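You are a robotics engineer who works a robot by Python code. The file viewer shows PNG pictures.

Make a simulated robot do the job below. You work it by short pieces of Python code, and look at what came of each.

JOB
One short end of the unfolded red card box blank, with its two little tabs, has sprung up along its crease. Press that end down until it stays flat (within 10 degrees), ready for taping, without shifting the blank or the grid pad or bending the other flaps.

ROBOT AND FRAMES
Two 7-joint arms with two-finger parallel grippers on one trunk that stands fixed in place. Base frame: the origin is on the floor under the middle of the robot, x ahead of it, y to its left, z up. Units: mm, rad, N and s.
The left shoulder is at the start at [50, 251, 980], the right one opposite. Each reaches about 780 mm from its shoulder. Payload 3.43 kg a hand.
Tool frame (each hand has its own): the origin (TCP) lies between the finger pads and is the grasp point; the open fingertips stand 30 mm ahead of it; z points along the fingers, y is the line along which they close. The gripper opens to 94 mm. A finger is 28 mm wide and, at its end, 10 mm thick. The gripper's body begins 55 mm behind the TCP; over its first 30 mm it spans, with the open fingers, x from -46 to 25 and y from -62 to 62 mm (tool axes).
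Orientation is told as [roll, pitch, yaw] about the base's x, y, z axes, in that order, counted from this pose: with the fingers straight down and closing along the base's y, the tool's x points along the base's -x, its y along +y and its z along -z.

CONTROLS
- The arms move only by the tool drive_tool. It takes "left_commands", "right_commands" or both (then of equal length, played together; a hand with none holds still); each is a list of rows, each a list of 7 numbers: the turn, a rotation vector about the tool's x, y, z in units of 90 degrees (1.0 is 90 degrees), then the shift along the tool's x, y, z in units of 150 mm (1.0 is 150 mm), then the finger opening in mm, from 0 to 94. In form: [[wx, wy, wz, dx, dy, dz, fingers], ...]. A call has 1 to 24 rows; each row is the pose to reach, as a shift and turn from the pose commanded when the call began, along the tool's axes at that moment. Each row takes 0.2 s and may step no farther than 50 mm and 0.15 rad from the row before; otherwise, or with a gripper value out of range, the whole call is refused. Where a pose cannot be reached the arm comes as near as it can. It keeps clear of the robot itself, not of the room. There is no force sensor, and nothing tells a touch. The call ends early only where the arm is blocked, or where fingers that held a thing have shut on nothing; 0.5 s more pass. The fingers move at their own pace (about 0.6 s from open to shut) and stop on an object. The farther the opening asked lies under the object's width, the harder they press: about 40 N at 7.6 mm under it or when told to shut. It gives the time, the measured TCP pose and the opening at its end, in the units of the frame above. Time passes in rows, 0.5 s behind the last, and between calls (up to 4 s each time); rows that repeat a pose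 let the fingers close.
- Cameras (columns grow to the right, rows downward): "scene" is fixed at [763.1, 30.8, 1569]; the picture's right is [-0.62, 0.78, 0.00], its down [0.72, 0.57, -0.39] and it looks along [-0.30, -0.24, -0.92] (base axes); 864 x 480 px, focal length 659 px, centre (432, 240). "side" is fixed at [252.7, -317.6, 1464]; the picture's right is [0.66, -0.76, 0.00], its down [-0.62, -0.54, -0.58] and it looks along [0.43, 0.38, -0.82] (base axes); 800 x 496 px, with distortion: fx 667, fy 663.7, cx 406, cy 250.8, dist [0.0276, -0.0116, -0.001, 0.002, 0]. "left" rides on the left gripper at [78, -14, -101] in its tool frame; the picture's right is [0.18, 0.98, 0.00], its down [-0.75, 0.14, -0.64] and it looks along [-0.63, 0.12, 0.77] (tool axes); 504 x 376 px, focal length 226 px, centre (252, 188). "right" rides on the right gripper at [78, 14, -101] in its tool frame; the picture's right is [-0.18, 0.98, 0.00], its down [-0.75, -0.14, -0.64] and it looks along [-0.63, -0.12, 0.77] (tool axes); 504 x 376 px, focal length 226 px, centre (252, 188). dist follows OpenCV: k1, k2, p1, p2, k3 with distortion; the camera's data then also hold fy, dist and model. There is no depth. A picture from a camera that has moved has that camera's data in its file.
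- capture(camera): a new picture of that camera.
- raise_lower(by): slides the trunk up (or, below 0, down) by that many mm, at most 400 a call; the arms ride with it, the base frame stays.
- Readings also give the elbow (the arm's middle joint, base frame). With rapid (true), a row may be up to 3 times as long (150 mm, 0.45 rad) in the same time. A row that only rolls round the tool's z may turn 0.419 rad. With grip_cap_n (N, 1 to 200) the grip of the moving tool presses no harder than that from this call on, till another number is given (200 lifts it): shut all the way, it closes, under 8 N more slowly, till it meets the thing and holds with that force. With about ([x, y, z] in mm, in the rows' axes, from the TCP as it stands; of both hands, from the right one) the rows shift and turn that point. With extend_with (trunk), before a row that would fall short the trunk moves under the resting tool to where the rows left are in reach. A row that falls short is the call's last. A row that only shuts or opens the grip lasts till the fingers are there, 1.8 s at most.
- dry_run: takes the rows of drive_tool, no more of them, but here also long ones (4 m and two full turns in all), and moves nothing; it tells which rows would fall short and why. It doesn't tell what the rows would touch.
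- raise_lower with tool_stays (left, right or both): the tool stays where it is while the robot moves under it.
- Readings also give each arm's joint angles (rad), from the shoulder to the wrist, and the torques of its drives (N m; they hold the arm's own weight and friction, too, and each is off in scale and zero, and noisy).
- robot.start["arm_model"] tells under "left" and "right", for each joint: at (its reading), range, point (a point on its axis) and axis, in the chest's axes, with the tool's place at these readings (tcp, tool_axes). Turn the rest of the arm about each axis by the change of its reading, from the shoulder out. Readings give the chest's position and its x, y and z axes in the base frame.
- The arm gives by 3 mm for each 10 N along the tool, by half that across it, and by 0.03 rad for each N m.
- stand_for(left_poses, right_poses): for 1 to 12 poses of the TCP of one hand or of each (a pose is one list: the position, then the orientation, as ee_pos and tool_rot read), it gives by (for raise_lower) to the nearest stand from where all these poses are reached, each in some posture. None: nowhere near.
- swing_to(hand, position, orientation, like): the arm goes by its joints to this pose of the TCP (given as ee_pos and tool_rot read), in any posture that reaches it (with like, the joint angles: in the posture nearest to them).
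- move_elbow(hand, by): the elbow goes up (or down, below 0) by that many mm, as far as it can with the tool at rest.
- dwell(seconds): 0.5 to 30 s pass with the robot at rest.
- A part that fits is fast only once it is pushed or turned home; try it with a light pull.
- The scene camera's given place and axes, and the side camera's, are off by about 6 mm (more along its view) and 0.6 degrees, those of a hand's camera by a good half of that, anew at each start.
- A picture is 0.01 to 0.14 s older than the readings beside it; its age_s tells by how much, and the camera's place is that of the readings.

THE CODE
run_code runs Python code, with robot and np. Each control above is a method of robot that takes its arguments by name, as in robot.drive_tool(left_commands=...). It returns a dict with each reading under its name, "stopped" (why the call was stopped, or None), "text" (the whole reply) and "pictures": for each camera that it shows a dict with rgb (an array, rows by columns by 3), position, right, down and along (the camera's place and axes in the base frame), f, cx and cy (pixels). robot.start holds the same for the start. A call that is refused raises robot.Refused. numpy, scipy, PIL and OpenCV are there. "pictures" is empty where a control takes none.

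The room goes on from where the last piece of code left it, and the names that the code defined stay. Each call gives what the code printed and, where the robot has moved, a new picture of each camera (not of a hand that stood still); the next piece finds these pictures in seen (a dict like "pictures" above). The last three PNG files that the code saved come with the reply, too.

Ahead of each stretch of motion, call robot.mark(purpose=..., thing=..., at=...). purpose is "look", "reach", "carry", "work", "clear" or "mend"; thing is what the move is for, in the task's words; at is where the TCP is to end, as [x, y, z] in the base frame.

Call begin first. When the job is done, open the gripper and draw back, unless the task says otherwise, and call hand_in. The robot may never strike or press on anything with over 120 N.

Request:
begin()

```text
The code runs in /workdir/runs/start0.
time_s: 0.0
left_ee_pos: [517.8, 145.9, 929.3]
left_tool_rot: [-0.002, 0.0, -0.001]
left_gripper_width: 93.9
left_joint angles: [1.693, 0.375, -1.285, 1.244, -1.566, 1.92, -2.255]
left_joint torques: [14.85, 0.15, 4.14, -1.2, -0.15, 0.21, 0.19]
left_elbow: [330.6, 343.1, 1022.3]
right_ee_pos: [473.2, -281.0, 993.6]
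right_tool_rot: [-0.001, 0.0, 0.0]
right_gripper_width: 93.8
right_joint angles: [1.894, 0.752, -1.379, 1.417, -1.382, 2.011, -2.41]
right_joint torques: [10.97, -2.23, 4.01, -2.83, -0.09, -0.06, -0.15]
right_elbow: [270.0, -437.1, 1054.6]
trunk travel left (down, up): [-196.0, 236.0]
chest position: [0.6, 0.4, 978.9]
chest axes: [[1.0, 0.0, 0.0], [0.0, 1.0, 0.0], [0.0, 0.0, 1.0]]
at 0 s; pictures: scene, right, left, side
```

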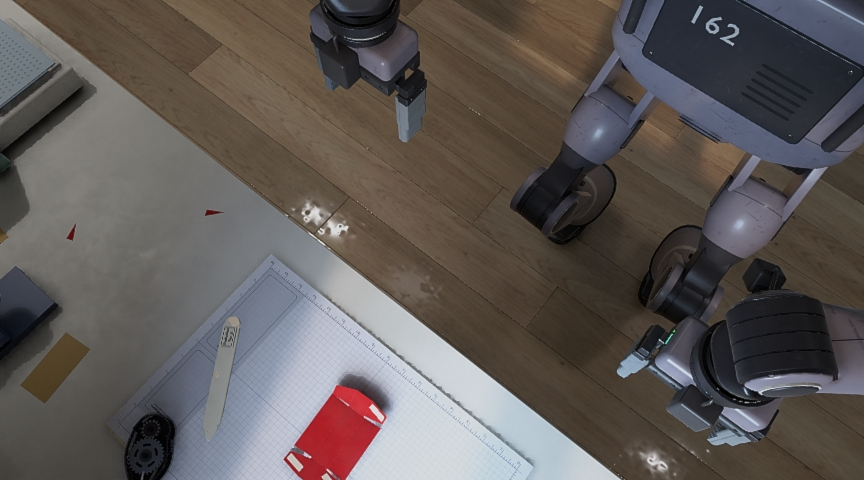

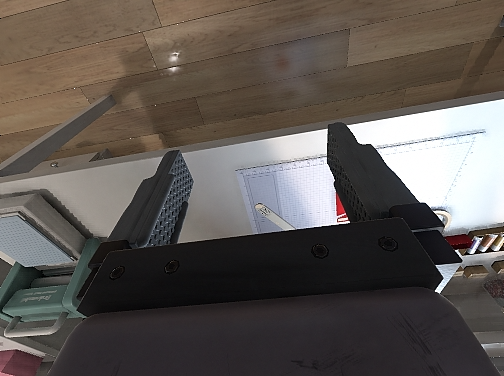

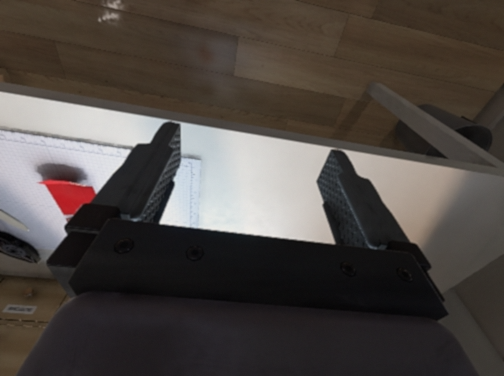

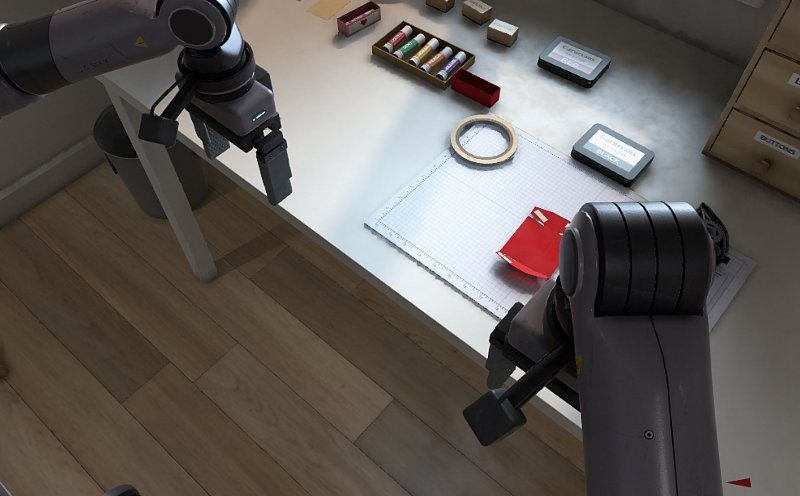

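```python
from PIL import Image
import cv2
P=robot.start['pictures']
for k,v in P.items():
    print(k,{a:(b if a!='rgb' else b.shape) for a,b in v.items()})
def crop(p,box,s,name):
    im=Image.fromarray(p['rgb']).crop(box)
    im=im.resize((im.width*s,im.height*s),Image.BICUBIC); im.save(name)
crop(P['scene'],(270,360,410,480),8,'a.png')
crop(P['side'],(480,190,600,300),8,'b.png')
crop(P['left'],(20,150,120,230),8,'c.png')
print(robot.start['arm_model'])
```

```text
scene {'position': array([ 763.1,   30.8, 1569. ]), 'right': array([-0.6204,  0.7842,  0.    ]), 'down': array([ 0.723 ,  0.572 , -0.3874]), 'along': array([-0.3038, -0.2404, -0.9219]), 'f': 659.4, 'cx': 432.0, 'cy': 240.0, 'age_s': 0.052, 'rgb': (480, 864, 3)}
right {'position': array([ 396.8, -268.1, 1095.1]), 'right': array([0.1839, 0.983 , 0.0012]), 'down': array([ 0.7541, -0.1418,  0.6413]), 'along': array([ 0.6305, -0.117 , -0.7674]), 'f': 226.0, 'cx': 252.0, 'cy': 188.0, 'age_s': 0.027, 'rgb': (376, 504, 3)}
left {'position': array([ 441.3,  131. , 1030.4]), 'right': array([-1.862e-01,  9.825e-01,  8.000e-04]), 'down': array([0.7538, 0.1424, 0.6416]), 'along': array([ 0.6302,  0.1202, -0.7671]), 'f': 226.0, 'cx': 252.0, 'cy': 188.0, 'age_s': 0.042, 'rgb': (376, 504, 3)}
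side {'position': array([ 252.7, -317.6, 1464. ]), 'right': array([ 0.6554, -0.7553,  0.    ]), 'down': array([-0.6178, -0.5361, -0.5752]), 'along': array([ 0.4345,  0.377 , -0.818 ]), 'f': 667.0, 'cx': 406.0, 'cy': 250.8, 'fy': 663.7, 'dist': array([ 0.0276, -0.0116, -0.001 ,  0.002 ,  0.    ]), 'model': 'radial', 'age_s': 0.073, 'rgb': (496, 800, 3)}
{'left': {'at': [1.69367, 0.37472, -1.28509, 1.24372, -1.56591, 1.92021, -2.25497], 'range': [[-1.15192, 2.96706], [-0.40143, 2.56563], [-2.56563, 2.56563], [0.03491, 2.51327], [-2.86234, 2.86234], [-2.00713, 2.00713], [-3.00197, 3.00197]], 'point': [[50.0, 186.7, 0.0], [50.0, 251.1, 0.0], [132.5, 283.8, 10.2], [331.1, 342.2, 40.4], [401.4, 287.8, 72.1], [517.7, 145.3, 139.1], [517.7, 145.3, 84.1]], 'axis': [[0.0, -1.0, 0.0], [-0.1226, 0.0, 0.9925], [-0.9236, -0.3661, -0.1141], [0.2201, -0.2623, -0.9396], [-0.5941, 0.7279, -0.3424], [0.7748, 0.6323, -0.0002], [0.0002, 0.0001, 1.0]], 'slides': [False, False, False, False, False, False, False], 'tcp': [517.7, 145.2, -50.9], 'tool_axes': [[-1.0, -0.0003, 0.0002], [-0.0003, 1.0, -0.0001], [-0.0002, -0.0001, -1.0]]}, 'right': {'at': [1.89455, 0.75206, -1.37864, 1.41721, -1.38265, 2.00992, -2.411], 'range': [[-1.15192, 2.96706], [-0.40143, 2.56563], [-2.56563, 2.56563], [0.03491, 2.51327], [-2.86234, 2.86234], [-2.00713, 2.00713], [-3.00197, 3.00197]], 'point': [[50.0, -186.7, 0.0], [50.0, -251.1, 0.0], [111.8, -312.1, 20.7], [267.5, -440.1, 77.0], [341.6, -400.2, 119.6], [473.6, -281.9, 202.9], [473.6, -281.9, 147.9]], 'axis': [[0.0, -1.0, 0.0], [0.3181, 0.0, -0.948], [0.6923, -0.6832, 0.2323], [-0.436, -0.1394, 0.8891], [0.6742, 0.6038, 0.4253], [-0.6671, 0.745, 0.0], [0.0001, 0.0001, -1.0]], 'slides': [False, False, False, False, False, False, False], 'tcp': [473.6, -281.9, 12.9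], 'tool_axes': [[-1.0, 0.0003, -0.0001], [0.0003, 1.0, 0.0001], [0.0001, 0.0001, -1.0]]}}
at 0 s; pictures: a.png, b.png, c.png
```

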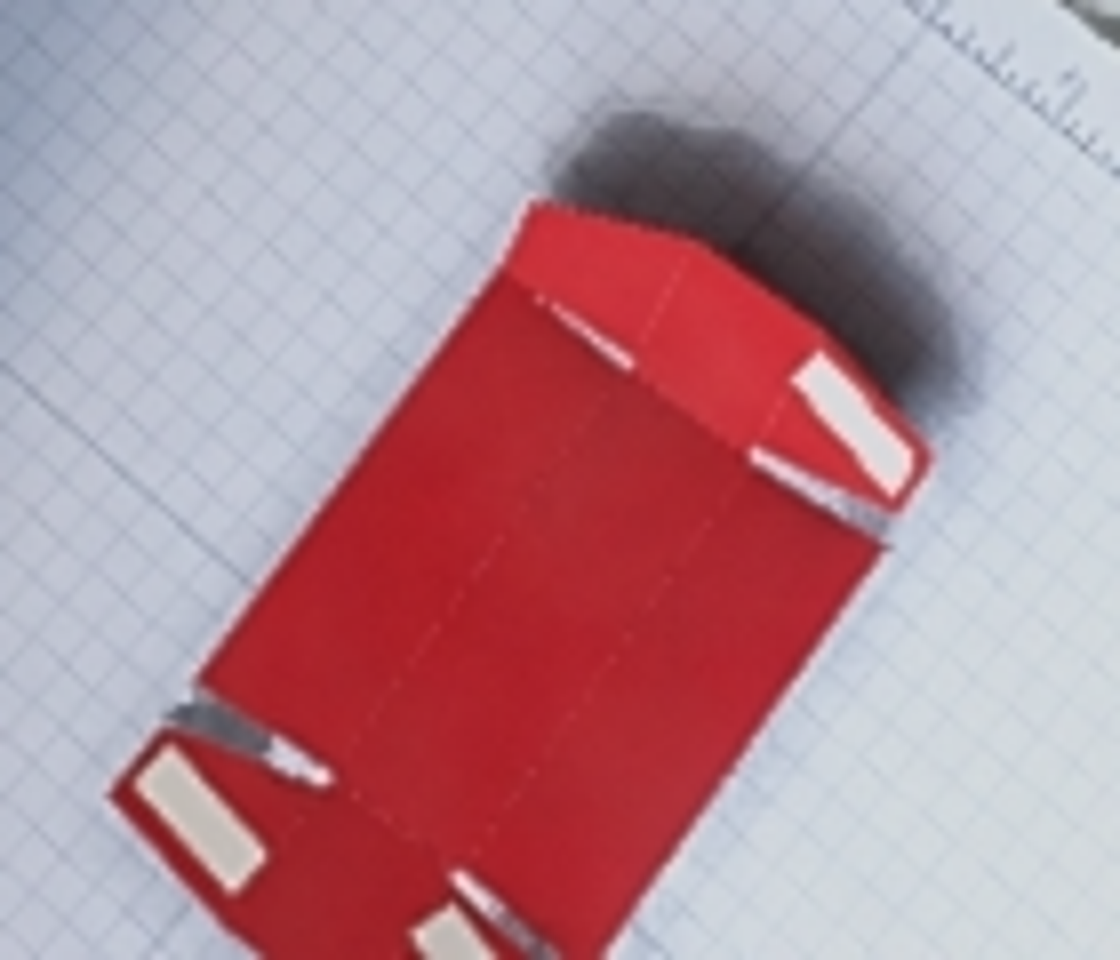

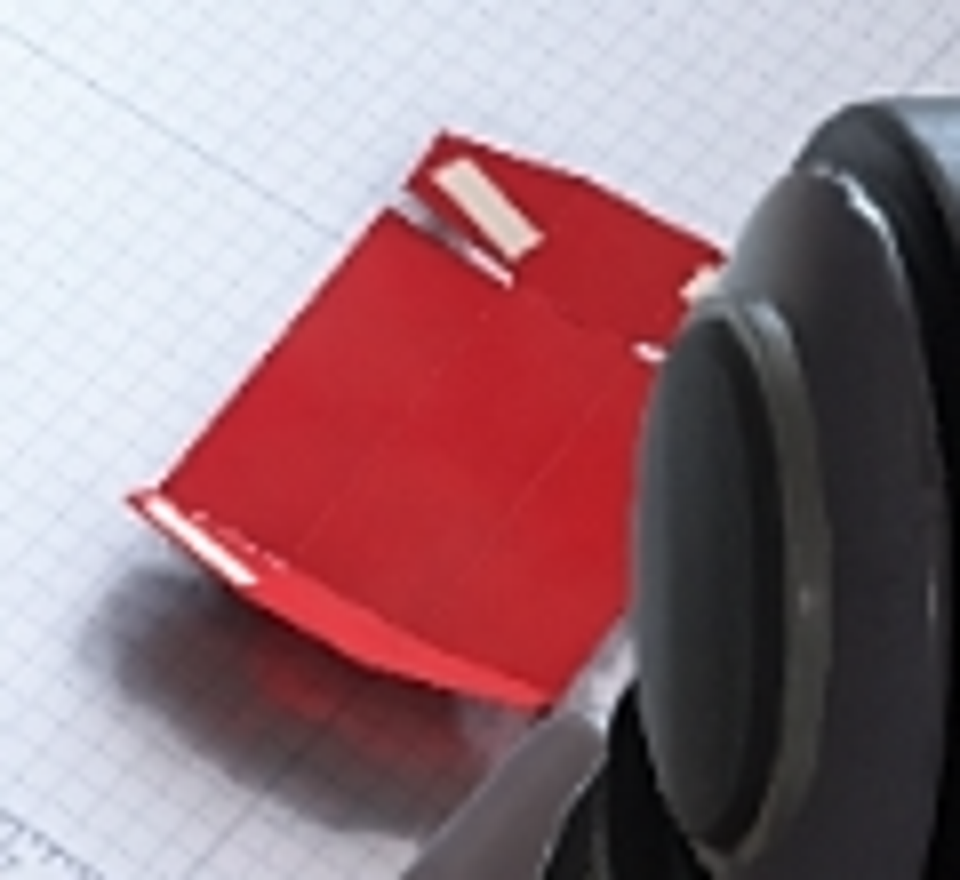

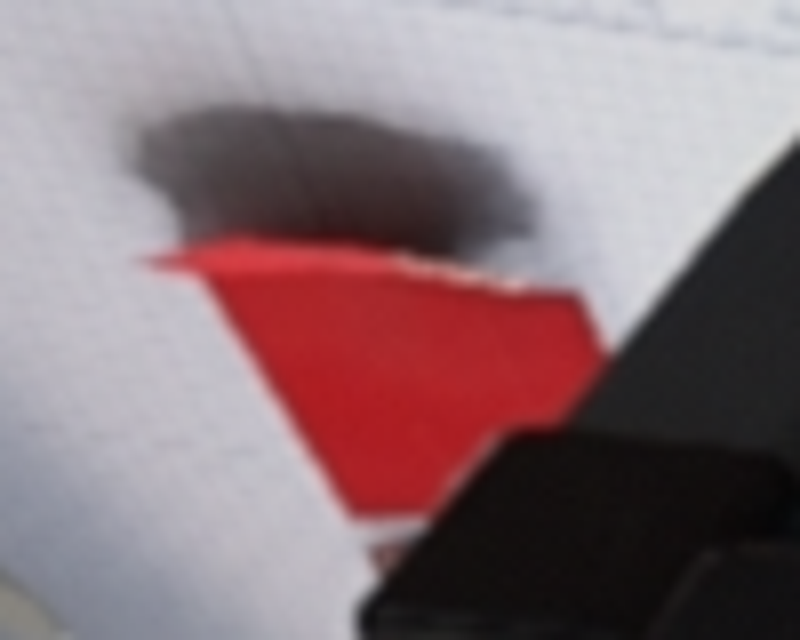

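```python
def ray(p,uv):
    u,v=uv
    if 'dist' in p:
        K=np.array([[p['f'],0,p['cx']],[0,p['fy'],p['cy']],[0,0,1]])
        x,y=cv2.undistortPoints(np.array([[[u,v]]],float),K,p['dist'])[0,0]
    else: x,y=(u-p['cx'])/p['f'],(v-p['cy'])/p['f']
    d=p['along']+x*p['right']+y*p['down']
    return p['position'],d/np.linalg.norm(d)
def proj(p,X):
    d=np.array(X,float)-p['position']; z=d@p['along']; x=d@p['right']/z; y=d@p['down']/z
    if 'dist' in p:
        k1,k2,p1,p2,k3=p['dist']; r=x*x+y*y; c=1+k1*r+k2*r*r+k3*r**3
        x,y=x*c+2*p1*x*y+p2*(r+2*x*x), y*c+p1*(r+2*y*y)+2*p2*x*y
    return np.array([p['cx']+p['f']*x,p['cy']+p.get('fy',p['f'])*y])
def tri(rs):
    A=np.zeros((3,3));b=np.zeros(3)
    for o,d in rs:
        M=np.eye(3)-np.outer(d,d);A+=M;b+=M@o
    X=np.linalg.solve(A,b)
    return X,[np.linalg.norm(np.cross(X-o,d)) for o,d in rs]
def onz(p,uv,z):
    o,d=ray(p,uv); return o+d*(z-o[2])/d[2]
np.set_printoptions(precision=2,suppress=True)
sc=lambda u,v:(270+u/8,360+v/8)
sd=lambda u,v:(480+u/8,190+v/8)
lf=lambda u,v:(20+u/8,150+v/8)
pts={'long+y near':(sc(888,547),sd(160,488)),'far slit+y':(sc(452,873),sd(513,287)),'far slit-y':(sc(333,780),sd(635,347)),
'tab+y top':(sc(935,455),sd(125,498)),'end top+y':(sc(820,328),sd(243,597)),'end top-y':(sc(695,240),sd(362,665)),'tab-y top':(sc(533,203),sd(545,712)),
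'pad near+y':((534,462),(364,224)),'pad far-y':((107,424),(757,262))}
for k,(a,b) in pts.items(): print(k,*tri([ray(P['scene'],a),ray(P['side'],b)]))
def avg(cam,n=8):
    ps=[robot.capture(camera=cam)['pictures'][cam] for i in range(n)]
    p=dict(ps[0]); p['rgb']=np.mean([q['rgb'].astype(float) for q in ps],0).round().astype(np.uint8); return p
A0={c:avg(c) for c in ['scene','side','left','right']}
crop(A0['scene'],(90,230,560,480),3,'a.png')
crop(A0['side'],(340,90,780,350),3,'b.png')
crop(A0['right'],(220,110,504,250),5,'c.png')
```

```text
long+y near [722.27 -78.55 736.22] [np.float64(1.9843262547385268), np.float64(1.9843262547386555)]
far slit+y [798.4  -98.84 733.65] [np.float64(2.9276056261785905), np.float64(2.92760562617851)]
far slit-y [ 799.8  -121.84  735.2 ] [np.float64(2.517182843551285), np.float64(2.517182843551295)]
tab+y top [708.19 -79.88 749.74] [np.float64(1.9526505508910637), np.float64(1.9526505508912269)]
end top+y [ 704.66 -105.85  749.95] [np.float64(1.8276088476359786), np.float64(1.8276088476359484)]
end top-y [ 706.14 -128.71  751.05] [np.float64(2.528109626824285), np.float64(2.528109626824064)]
tab-y top [ 718.12 -153.85  748.84] [np.float64(0.8762018266595701), np.float64(0.8762018266594913)]
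pad near+y [637.85  90.67 733.82] [np.float64(1.9127106270685224), np.float64(1.9127106270684542)]
pad far-y [ 925.53 -342.58  739.36] [np.float64(3.091094361061601), np.float64(3.0910943610615824)]
at 0 s; pictures: a.png, b.png, c.png
```

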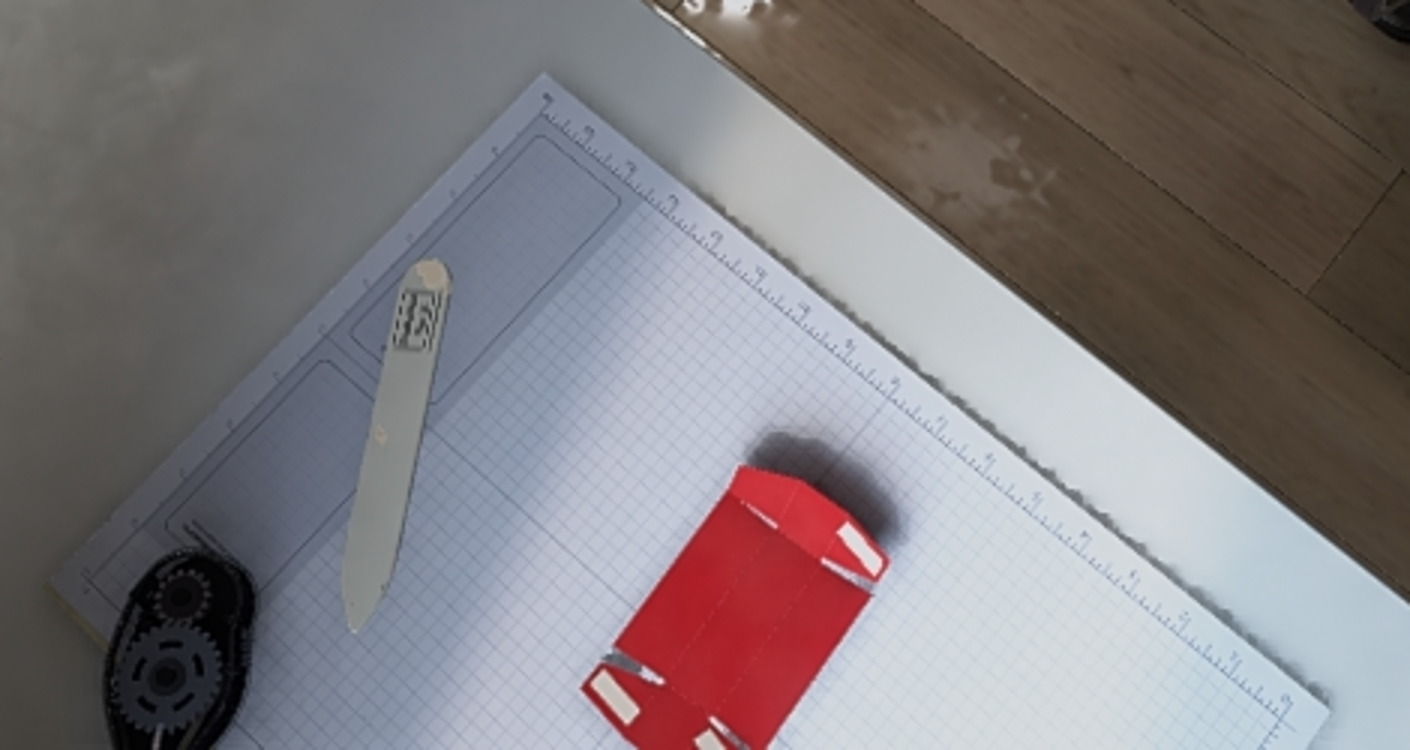

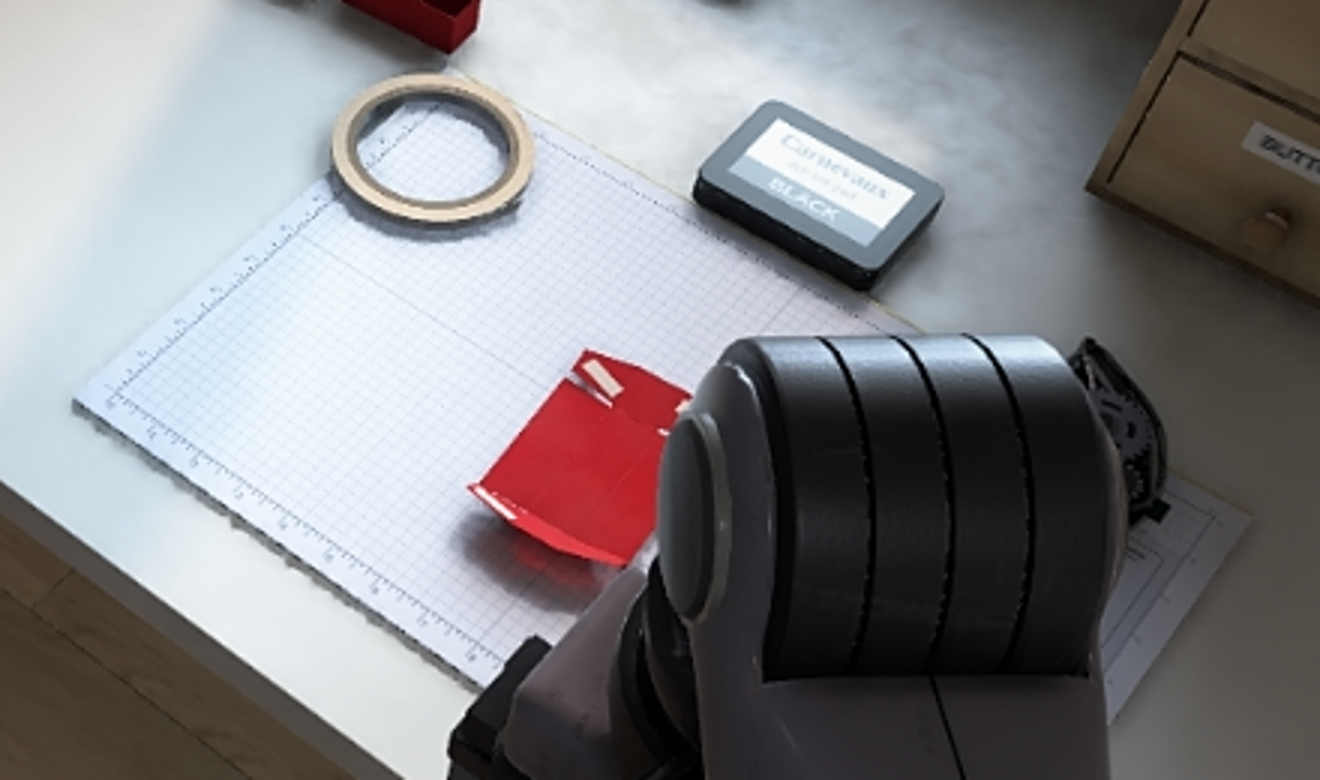

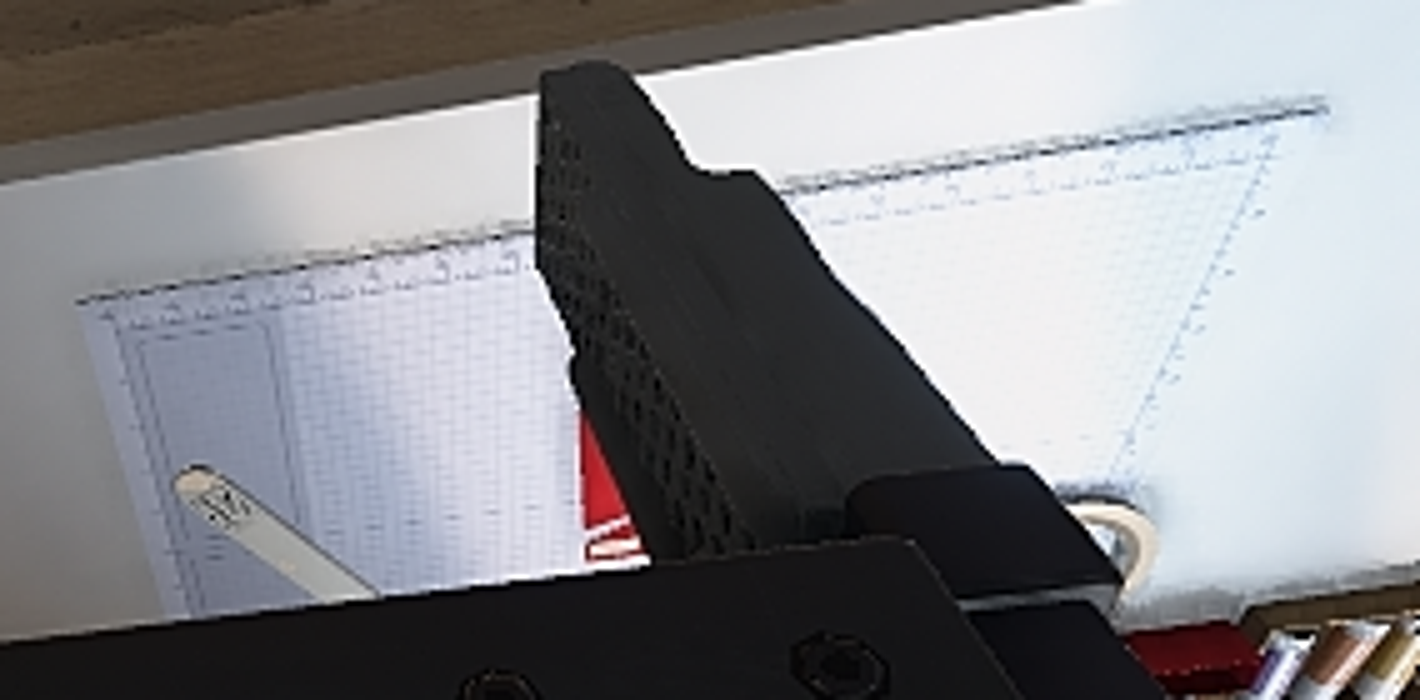

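```python
def cropg(p,box,s,name,g=0.6):
    a=(255*(p['rgb']/255.)**g).astype(np.uint8)
    im=Image.fromarray(a).crop(box)
    im=im.resize((im.width*s,im.height*s),Image.BICUBIC); im.save(name)
cropg(A0['scene'],(305,40,445,150),8,'a.png')
cropg(A0['side'],(180,100,310,215),8,'b.png')
cropg(A0['scene'],(605,310,785,460),7,'c.png')
```

```text
at 0 s; pictures: a.png, b.png, c.png
```

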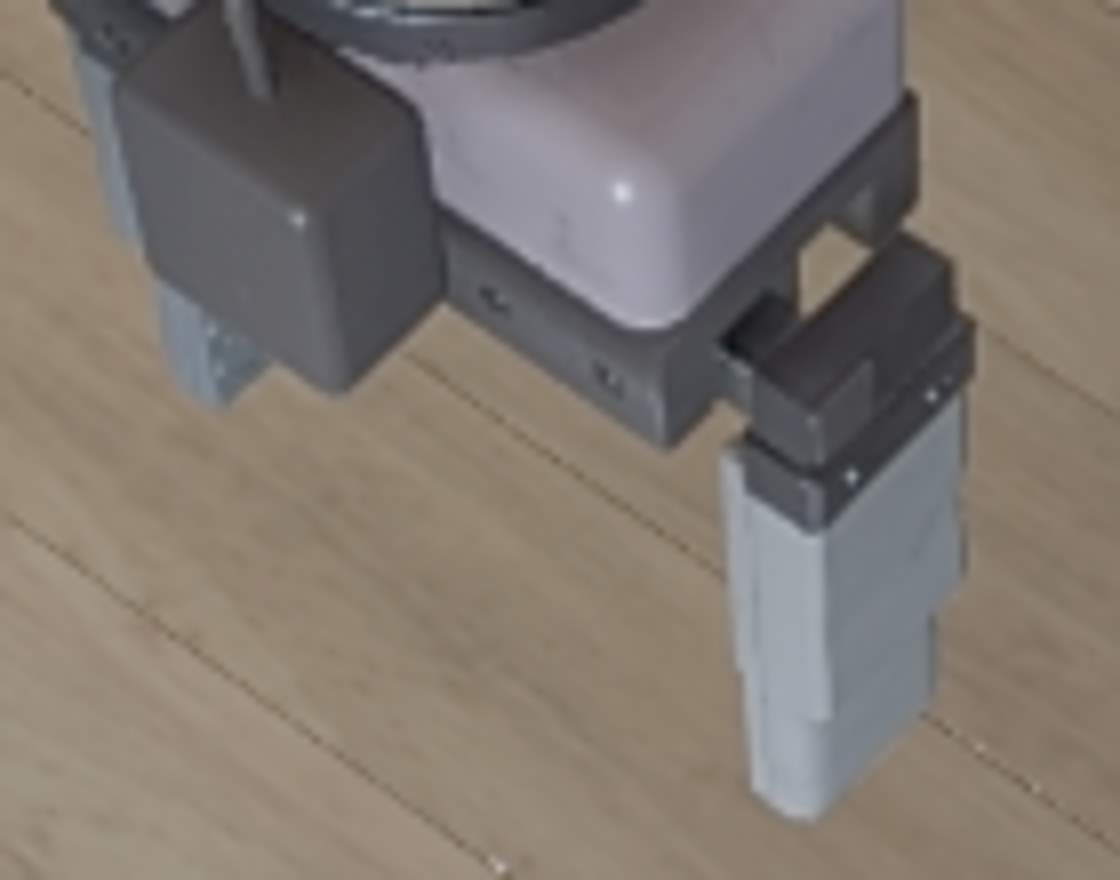

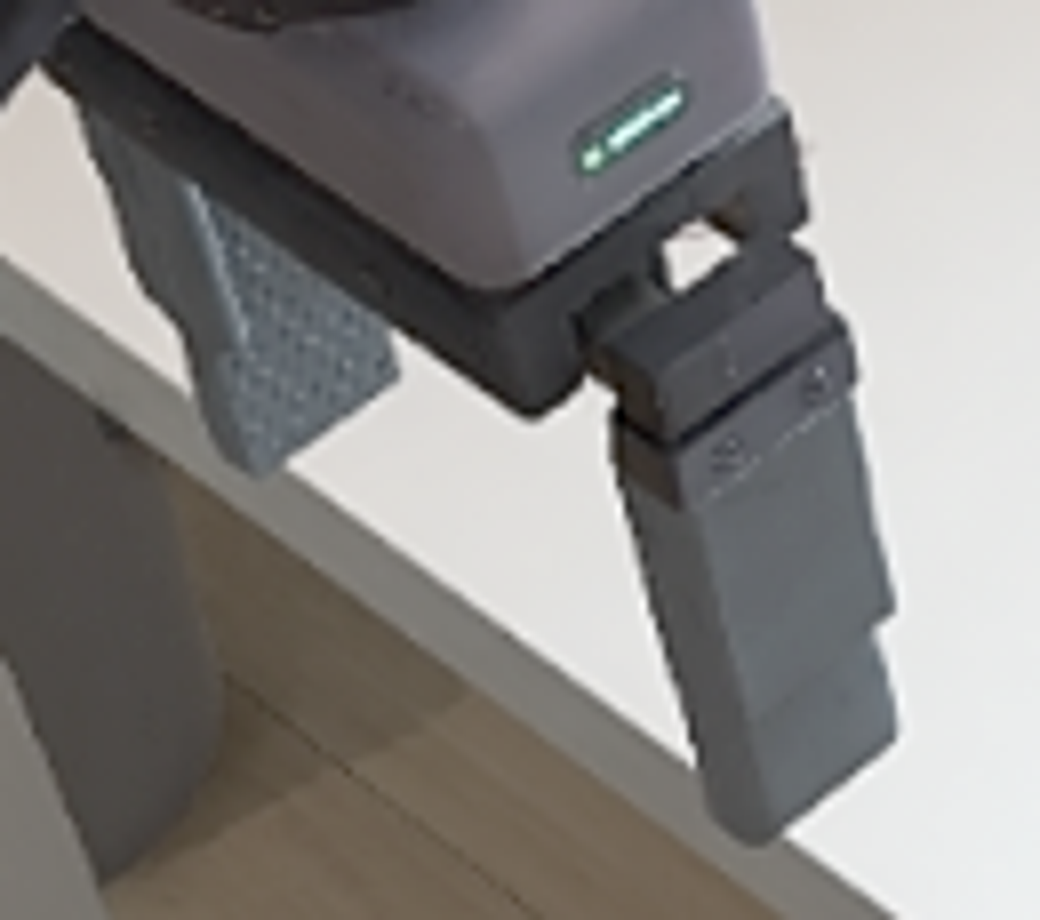

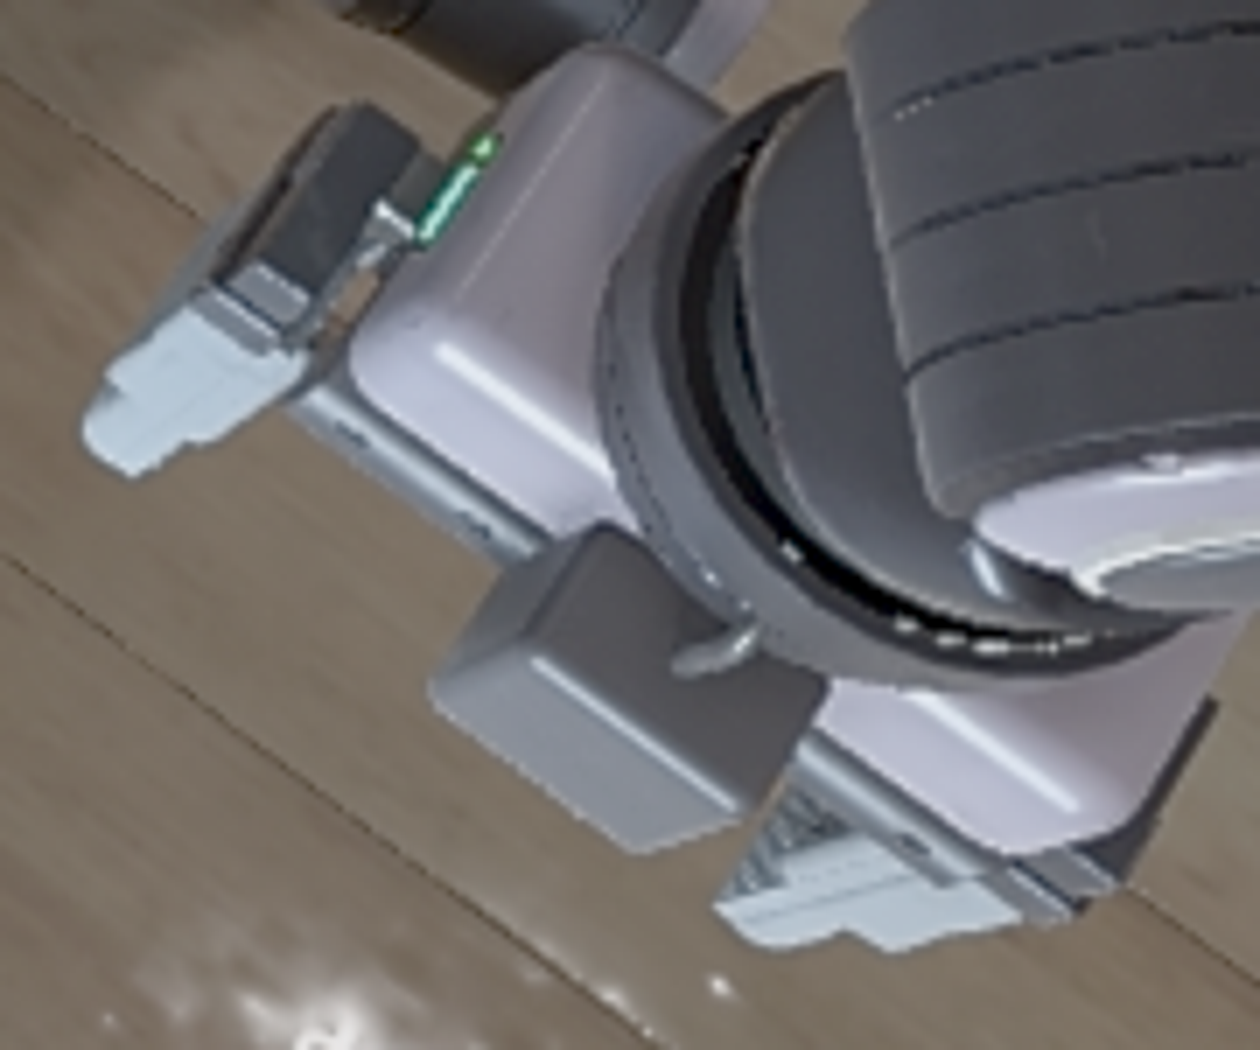

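```python
cropg(A0['right'],(80,100,480,280),3,'a.png',0.5)
cropg(A0['left'],(0,100,420,280),3,'b.png',0.5)
cropg(A0['side'],(470,280,590,410),7,'c.png',0.5)
```

```text
at 0 s; pictures: a.png, b.png, c.png
```

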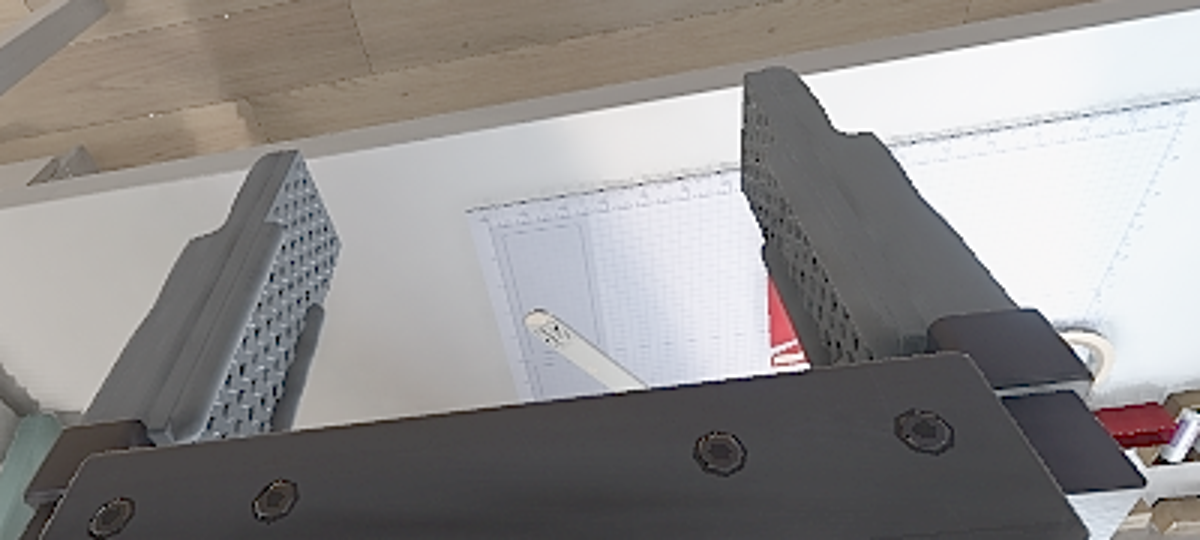

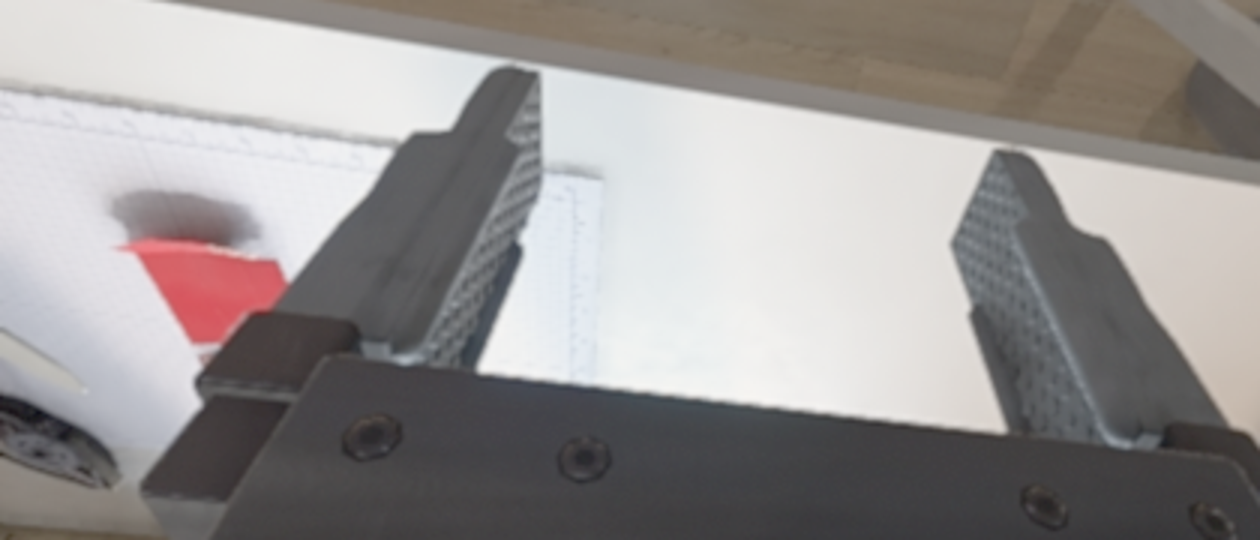

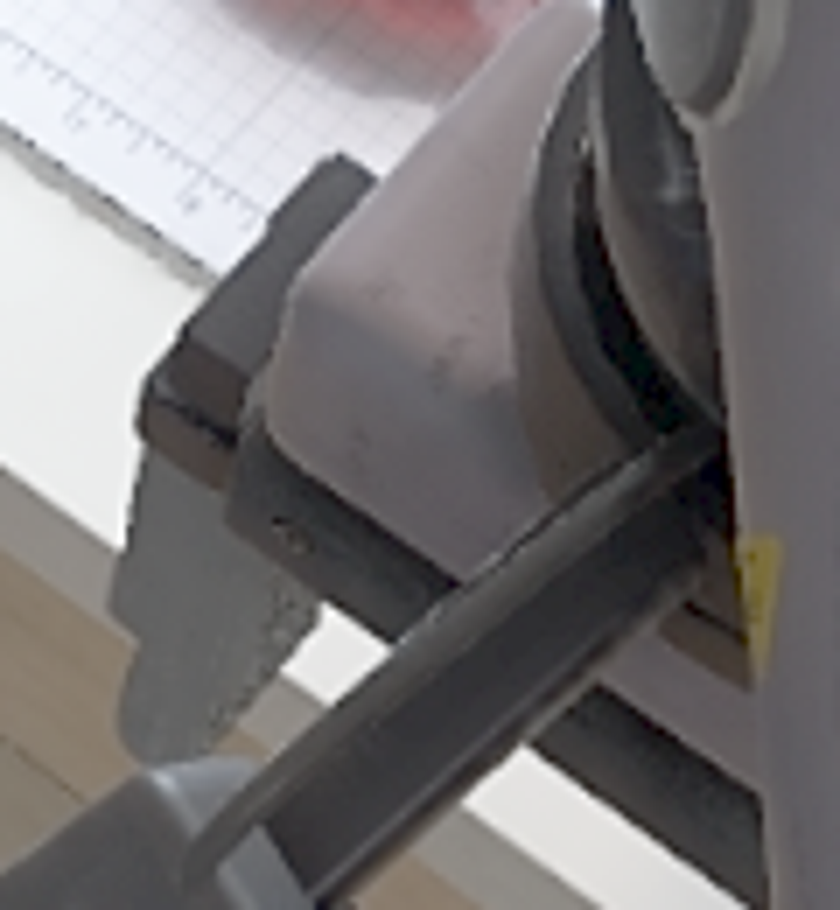

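```python
from scipy.spatial.transform import Rotation as Rot
from scipy.optimize import least_squares
R0=np.diag([-1.,1,-1])
def Rtool(rpy): return Rot.from_euler('xyz',rpy).as_matrix()@R0
def rpy_of(R): return Rot.from_matrix(R@R0.T).as_euler('xyz')
S=robot.start
def pose(r,h): return np.array(r[h+'_ee_pos'],float),Rtool(r[h+'_tool_rot'])
print([k for k in S])
c=lambda x0,y0,s:(lambda u,v:(x0+u/s,y0+v/s))
cams=['scene','side','left','right']
def adj(p,x):
    q=dict(p); B=np.array([p['right'],p['down'],p['along']]).T
    q['position']=p['position']+B@x[:3]; B2=B@Rot.from_rotvec(x[3:6]).as_matrix()
    q['right'],q['down'],q['along']=B2.T; return q
# finger obs: cam,pic,(pos,R),sx,sy*halfopen,uv
FO=[]
pr,pl=pose(S,'right'),pose(S,'left')
f=c(80,100,3)
FO+=[('right',A0['right'],pr,1,-47,f(299,150)),('right',A0['right'],pr,-1,-47,f(341,245)),('right',A0['right'],pr,1,47,f(745,74)),('right',A0['right'],pr,-1,47,f(742,190))]
f=c(0,100,3)
FO+=[('left',A0['left'],pl,1,-47,f(539,71)),('left',A0['left'],pl,1,47,f(995,150)),('left',A0['left'],pl,-1,47,f(951,245))]
f=c(305,40,8); FO+=[('scene',A0['scene'],pr,-1,-47,f(218,408)),('scene',A0['scene'],pr,-1,47,f(752,792))]
f=c(605,310,7); FO+=[('scene',A0['scene'],pl,-1,-47,f(133,478)),('scene',A0['scene'],pl,-1,47,f(714,906))]
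f=c(180,100,8); FO+=[('side',A0['side'],pl,1,47,f(260,480)),('side',A0['side'],pl,-1,47,f(401,376))]
s3,d3,r5,l3=c(90,230,3),c(340,90,3),c(220,110,5),c(0,100,3)
PO={ # name:(dz over pad or None,[(cam,pic,uv)])
'padn-':(0,[('scene',s3(544,72)),('right',r5(78,303))]),
'padn+':(0,[('scene',s3(1331,706)),('side',d3(73,400)),('right',r5(1330,108)),('left',l3(603,179))]),
'padf-':(0,[('scene',s3(47,582)),('side',d3(1252,517))]),
'bone1':(None,[('scene',s3(354,633)),('left',l3(88,392))]),
'ln+':(None,[('scene',sc(888,547)),('side',sd(160,488)),('left',lf(582,292))]),
'lf-':(None,[('scene',sc(197,685)),('left',lf(352,520)),('right',r5(584,530))]),
'fs+':(0.5,[('scene',sc(452,873)),('side',sd(513,287))]),
'fs-':(0.5,[('scene',sc(333,780)),('side',sd(635,347))]),
'tab+':(None,[('scene',sc(935,455)),('side',sd(125,498))]),
'tab-':(None,[('scene',sc(533,203)),('left',lf(140,262))]),
'top+':(None,[('scene',sc(820,328)),('side',sd(243,597))]),
'top-':(None,[('scene',sc(695,240)),('side',sd(362,665)),('left',lf(238,238))]),
}
PO={k:(z,[(cm,A0[cm],uv) for cm,uv in o]) for k,(z,o) in PO.items()}
def BA():
    names=list(PO)
    x0=np.r_[np.zeros(24),14,30,735,np.concatenate([tri([ray(p,uv) for cm,p,uv in PO[n][1]])[0] for n in names])]
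    def res(x,show=False):
        r=[];C={cm:x[6*i:6*i+6] for i,cm in enumerate(cams)}
        for cm in cams:
            k=1 if cm in('scene','side') else .55
            r+=list(C[cm][:3]/(np.array([4,4,7])*k))+list(C[cm][3:]/(0.007*k))
        w,L,z=x[24:27]; r+=[(w-13.5)/1,(L-30)/.7]
        for cm,p,(t,R),sx,y,uv in FO:
            e=proj(adj(p,C[cm]),t+R@[sx*w,y,L])-uv; r+=list(e/0.8)
            if show: print('F',cm,e)
        for i,n in enumerate(names):
            X=x[27+3*i:30+3*i]
            if PO[n][0] is not None: r.append((X[2]-z-PO[n][0])/.3)
            es=[proj(adj(p,C[cm]),X)-uv for cm,p,uv in PO[n][1]]
            for e in es: r+=list(e/0.5)
            if show: print(n,X,*es)
        return np.array(r)
    s=least_squares(res,x0,x_scale='jac'); res(s.x,True)
    sd_=np.sqrt(np.diag(np.linalg.inv(s.jac.T@s.jac)))
    print('w,L,z',s.x[24:27],sd_[24:27],'pt sd',sd_[27+18:27+21])
    C={cm:s.x[6*i:6*i+6] for i,cm in enumerate(cams)}
    for cm in cams: print(cm,C[cm][:3],np.degrees(C[cm][3:]))
    return C,{n:s.x[27+3*i:30+3*i] for i,n in enumerate(names)},s.x[26]
C,X,zp=BA()
ps=adj(A0['scene'],C['scene'])
for n,uv in {'near slit-':sc(632,367),'near slit+':sc(752,453),'far slit-':sc(333,780),'far slit+':sc(452,873)}.items(): print(n,onz(ps,uv,zp+.5))
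```

```text
['stopped', 'text', 'time_s', 'left_ee_pos', 'left_tool_rot', 'left_gripper_width', 'left_joint angles', 'left_joint torques', 'left_elbow', 'right_ee_pos', 'right_tool_rot', 'right_gripper_width', 'right_joint angles', 'right_joint torques', 'right_elbow', 'trunk travel left (down, up)', 'chest position', 'chest axes', 'pictures', 'arm_model']
F right [ 0.09 -0.02]
F right [0.52 0.62]
F right [-0.16  0.07]
F right [-0.37 -1.17]
F left [1.03 0.24]
F left [ 0.03 -0.69]
F left [-0.64  0.68]
F scene [0.5  0.02]
F scene [-0.62 -1.62]
F scene [0.86 0.15]
F scene [-0.68 -0.49]
F side [0.1 0. ]
F side [0.62 0.03]
padn- [ 634.63 -344.95  741.43] [0.15 0.2 ] [-0.33  0.02]
padn+ [633.97  86.99 741.39] [-0.16  0.26] [-0.25  0.03] [0.2  0.09] [-0.37 -0.22]
padf- [ 920.64 -345.73  741.42] [0.25 0.14] [0.26 0.05]
bone1 [ 856.73 -234.23  743.12] [0.05 0.2 ] [-0.23 -0.15]
ln+ [715.42 -82.21 744.47] [-0.25 -0.04] [-0.27 -0.01] [0.01 0.02]
lf- [ 795.03 -149.68  745.24] [-0.1  -0.34] [0.42 0.16] [-0.02  0.13]
fs+ [ 790.99 -102.18  741.86] [ 0.14 -0.15] [ 0.17 -0.26]
fs- [ 792.77 -124.97  741.93] [-0.16  0.06] [-0.18  0.13]
tab+ [701.52 -83.57 757.93] [-0.18 -0.02] [-0.19 -0.01]
tab- [ 711.41 -155.4   755.85] [0.09 0.41] [-0.35 -0.23]
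top+ [ 698.15 -109.29  757.8 ] [-0.23 -0.03] [-0.24 -0.01]
top- [ 699.79 -131.95  758.35] [0.36 0.09] [0.34 0.07] [-0.03  0.05]
w,L,z [ 13.58  29.56 741.41] [0.22 0.66 1.56] pt sd [1.12 0.78 1.58]
scene [-1.48 -6.31  3.22] [ 0.13  0.17 -0.53]
side [-0.85  0.13 -4.6 ] [-0.06  0.15  0.19]
left [-0.5  -2.69  3.65] [ 0.21 -0.48  0.17]
right [-0.89 -3.58  0.81] [-0.    0.06 -0.05]
near slit- [ 719.4  -130.34  741.91]
near slit+ [ 717.57 -107.52  741.91]
far slit- [ 792.61 -124.89  741.91]
far slit+ [ 791.22 -102.21  741.91]
at 0 s; pictures: none, as the robot has not moved
```

```python
def Rlean(psi,t):
    psi,t=np.radians([psi,t]); return Rtool([0,-t,psi])
def rows(p0,R0_,path):
    return [list(Rot.from_matrix(R0_.T@R).as_rotvec()/(np.pi/2))+list(R0_.T@(p-p0)/150)+[float(g)] for p,R,g in path]
Cc=np.array([718.5,-118.9,741.9]); tip=np.array([13.6,0,29.6])
p0,Rs=pose(S,'right')
for psi,t in [(0,0),(45,42),(45,46),(50,46),(52,48),(55,48),(55,52)]:
    R=Rlean(psi,t); p=Cc+[-3,0,-5]-R@tip
    w=p-R@[0,0,190]
    d=robot.dry_run(right_commands=rows(p0,Rs,[(p+[3,0,40],R,12),(p,R,12)]))
    print(psi,t,p,'wrist',np.linalg.norm(w-[50,-251,979]).round(),'cam z',(p+R@[78,14,-101])[2].round(),d['text'])
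    print('   ',robot.stand_for(right_poses=[list(p)+list(rpy_of(R))])['text'])
```

```text
0 0 [ 729.1 -118.9  766.5] wrist 692.0 cam z 868.0 right hand would fall short: row 1, 2 (row 1: the arm is stretched; short by 147.0 mm and 0.0 rad; no clear posture reaches the last pose from here; with extend_with the robot looks for a place from which the rows are in reach)
    by: None
45 42 [ 708.64 -125.76  768.  ] wrist 574.0 cam z 791.0 right hand would fall short: row 1, 2 (row 1: joint 7 at its end (1 is at the shoulder); short by 116.0 mm and 0.367 rad; another posture of the arm reaches the last pose; with extend_with the robot looks for a place from which the rows are in reach)
    by: None
45 46 [ 707.12 -127.28  767.24] wrist 567.0 cam z 781.0 right hand would fall short: row 1, 2 (row 1: joint 7 at its end (1 is at the shoulder); short by 110.0 mm and 0.367 rad; another posture of the arm reaches the last pose; with extend_with the robot looks for a place from which the rows are in reach)
    by: None
50 46 [ 707.89 -127.97  767.24] wrist 576.0 cam z 781.0 right hand would fall short: row 1, 2 (row 1: joint 7 at its end (1 is at the shoulder); short by 133.0 mm and 0.454 rad; another posture of the arm reaches the last pose; with extend_with the robot looks for a place from which the rows are in reach)
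    by: None
52 48 [ 707.56 -129.06  766.81] wrist 577.0 cam z 776.0 right hand would fall short: row 1, 2 (row 1: joint 7 at its end (1 is at the shoulder); short by 139.0 mm and 0.489 rad; another posture of the arm reaches the last pose; with extend_with the robot looks for a place from which the rows are in reach)
    by: None
55 48 [ 708.1  -129.46  766.81] wrist 583.0 cam z 776.0 right hand would fall short: row 1, 2 (row 1: joint 7 at its end (1 is at the shoulder); short by 149.0 mm and 0.559 rad; another posture of the arm reaches the last pose; with extend_with the robot looks for a place from which the rows are in reach)
    by: None
55 52 [ 706.92 -131.15  765.84] wrist 579.0 cam z 767.0 right hand would fall short: row 1, 2 (row 1: joint 7 at its end (1 is at the shoulder); short by 147.0 mm and 0.576 rad; another posture of the arm reaches the last pose; with extend_with the robot looks for a place from which the rows are in reach)
    by: None
at 0 s; pictures: scene, side
```

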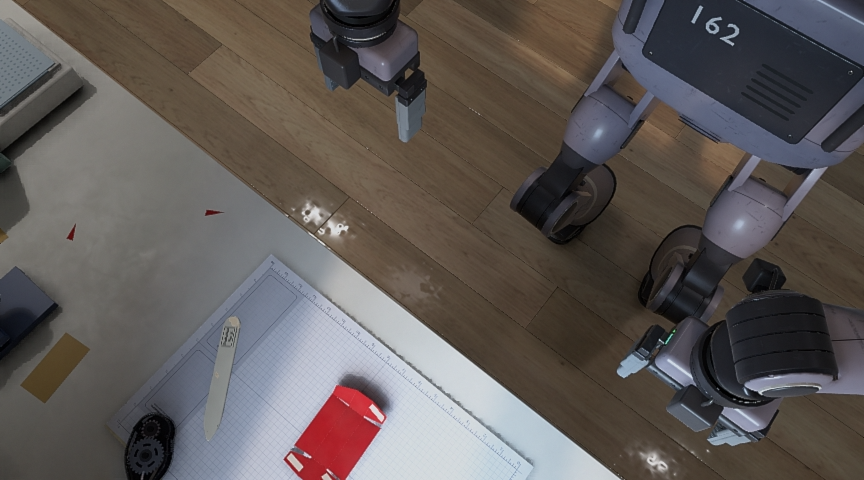

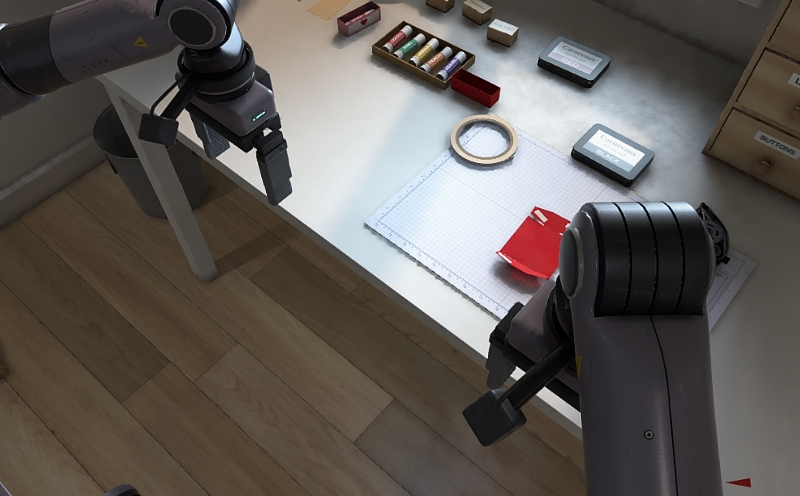

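```python
pR=adj(A0['right'],C['right'])
def on_tool_x(p,uv,ps_,x):
    o,d=ray(p,uv); t,R=ps_; o=R.T@(o-t); d=R.T@d; return o+d*(x-o[0])/d[0]
for uv in [(541,73),(570,66),(590,60),(615,63),(635,77),(665,122),(690,165),(715,175),(752,172),(800,222),(850,295)]:
    print(on_tool_x(pR,r5(*uv),pr,13.6)-[0,47,0])
Rz=lambda a:Rot.from_euler('z',a,degrees=True).as_matrix()
tip=np.array([0,-8,28.5])
for psi,t in [(45,45),(47,47),(49,48),(49,50),(52,50),(55,52)]:
    R=Rlean(psi,t)@Rz(90); p=Cc+[-3,0,-5]-R@tip
    w=p-R@[0,0,190]
    d=robot.dry_run(right_commands=rows(p0,Rs,[(p+[3,0,40],R,0),(p,R,0),(p-[0,0,8],R,0)]))
    print(psi,t,p,'wrist',np.linalg.norm(w-[50,-251,979]).round(),'cam',(p+R@[78,14,-101]).round(),d['text'])
print({k:v for k,v in d.items() if k!='pictures'})
```

```text
[13.6   0.05 29.69]
[13.6   3.59 30.22]
[13.6   6.11 30.88]
[13.6   8.47 29.04]
[13.6   9.43 24.78]
[13.6   9.04 13.58]
[13.6   8.4   4.28]
[13.6   9.92  1.72]
[13.6  13.26  1.22]
[13.6  13.81 -8.36]
[ 13.6   13.06 -19.9 ]
45 45 [ 705.25 -129.15  762.71] wrist 567.0 cam [ 607. -117.  844.] every row is in reach
47 47 [ 705.01 -130.15  762.19] wrist 567.0 cam [ 604. -124.  841.] every row is in reach
49 48 [ 705.12 -130.84  761.92] wrist 570.0 cam [ 603. -129.  840.] every row is in reach
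49 50 [ 704.55 -131.5   761.35] wrist 567.0 cam [ 601. -132.  837.] every row is in reach
52 50 [ 705.22 -132.05  761.35] wrist 574.0 cam [ 602. -138.  837.] every row is in reach
55 52 [ 705.44 -133.26  760.75] wrist 579.0 cam [ 601. -147.  834.] every row is in reach
{'stopped': None, 'text': 'every row is in reach', 'every row is in reach': ''}
at 0 s; pictures: scene, side
```

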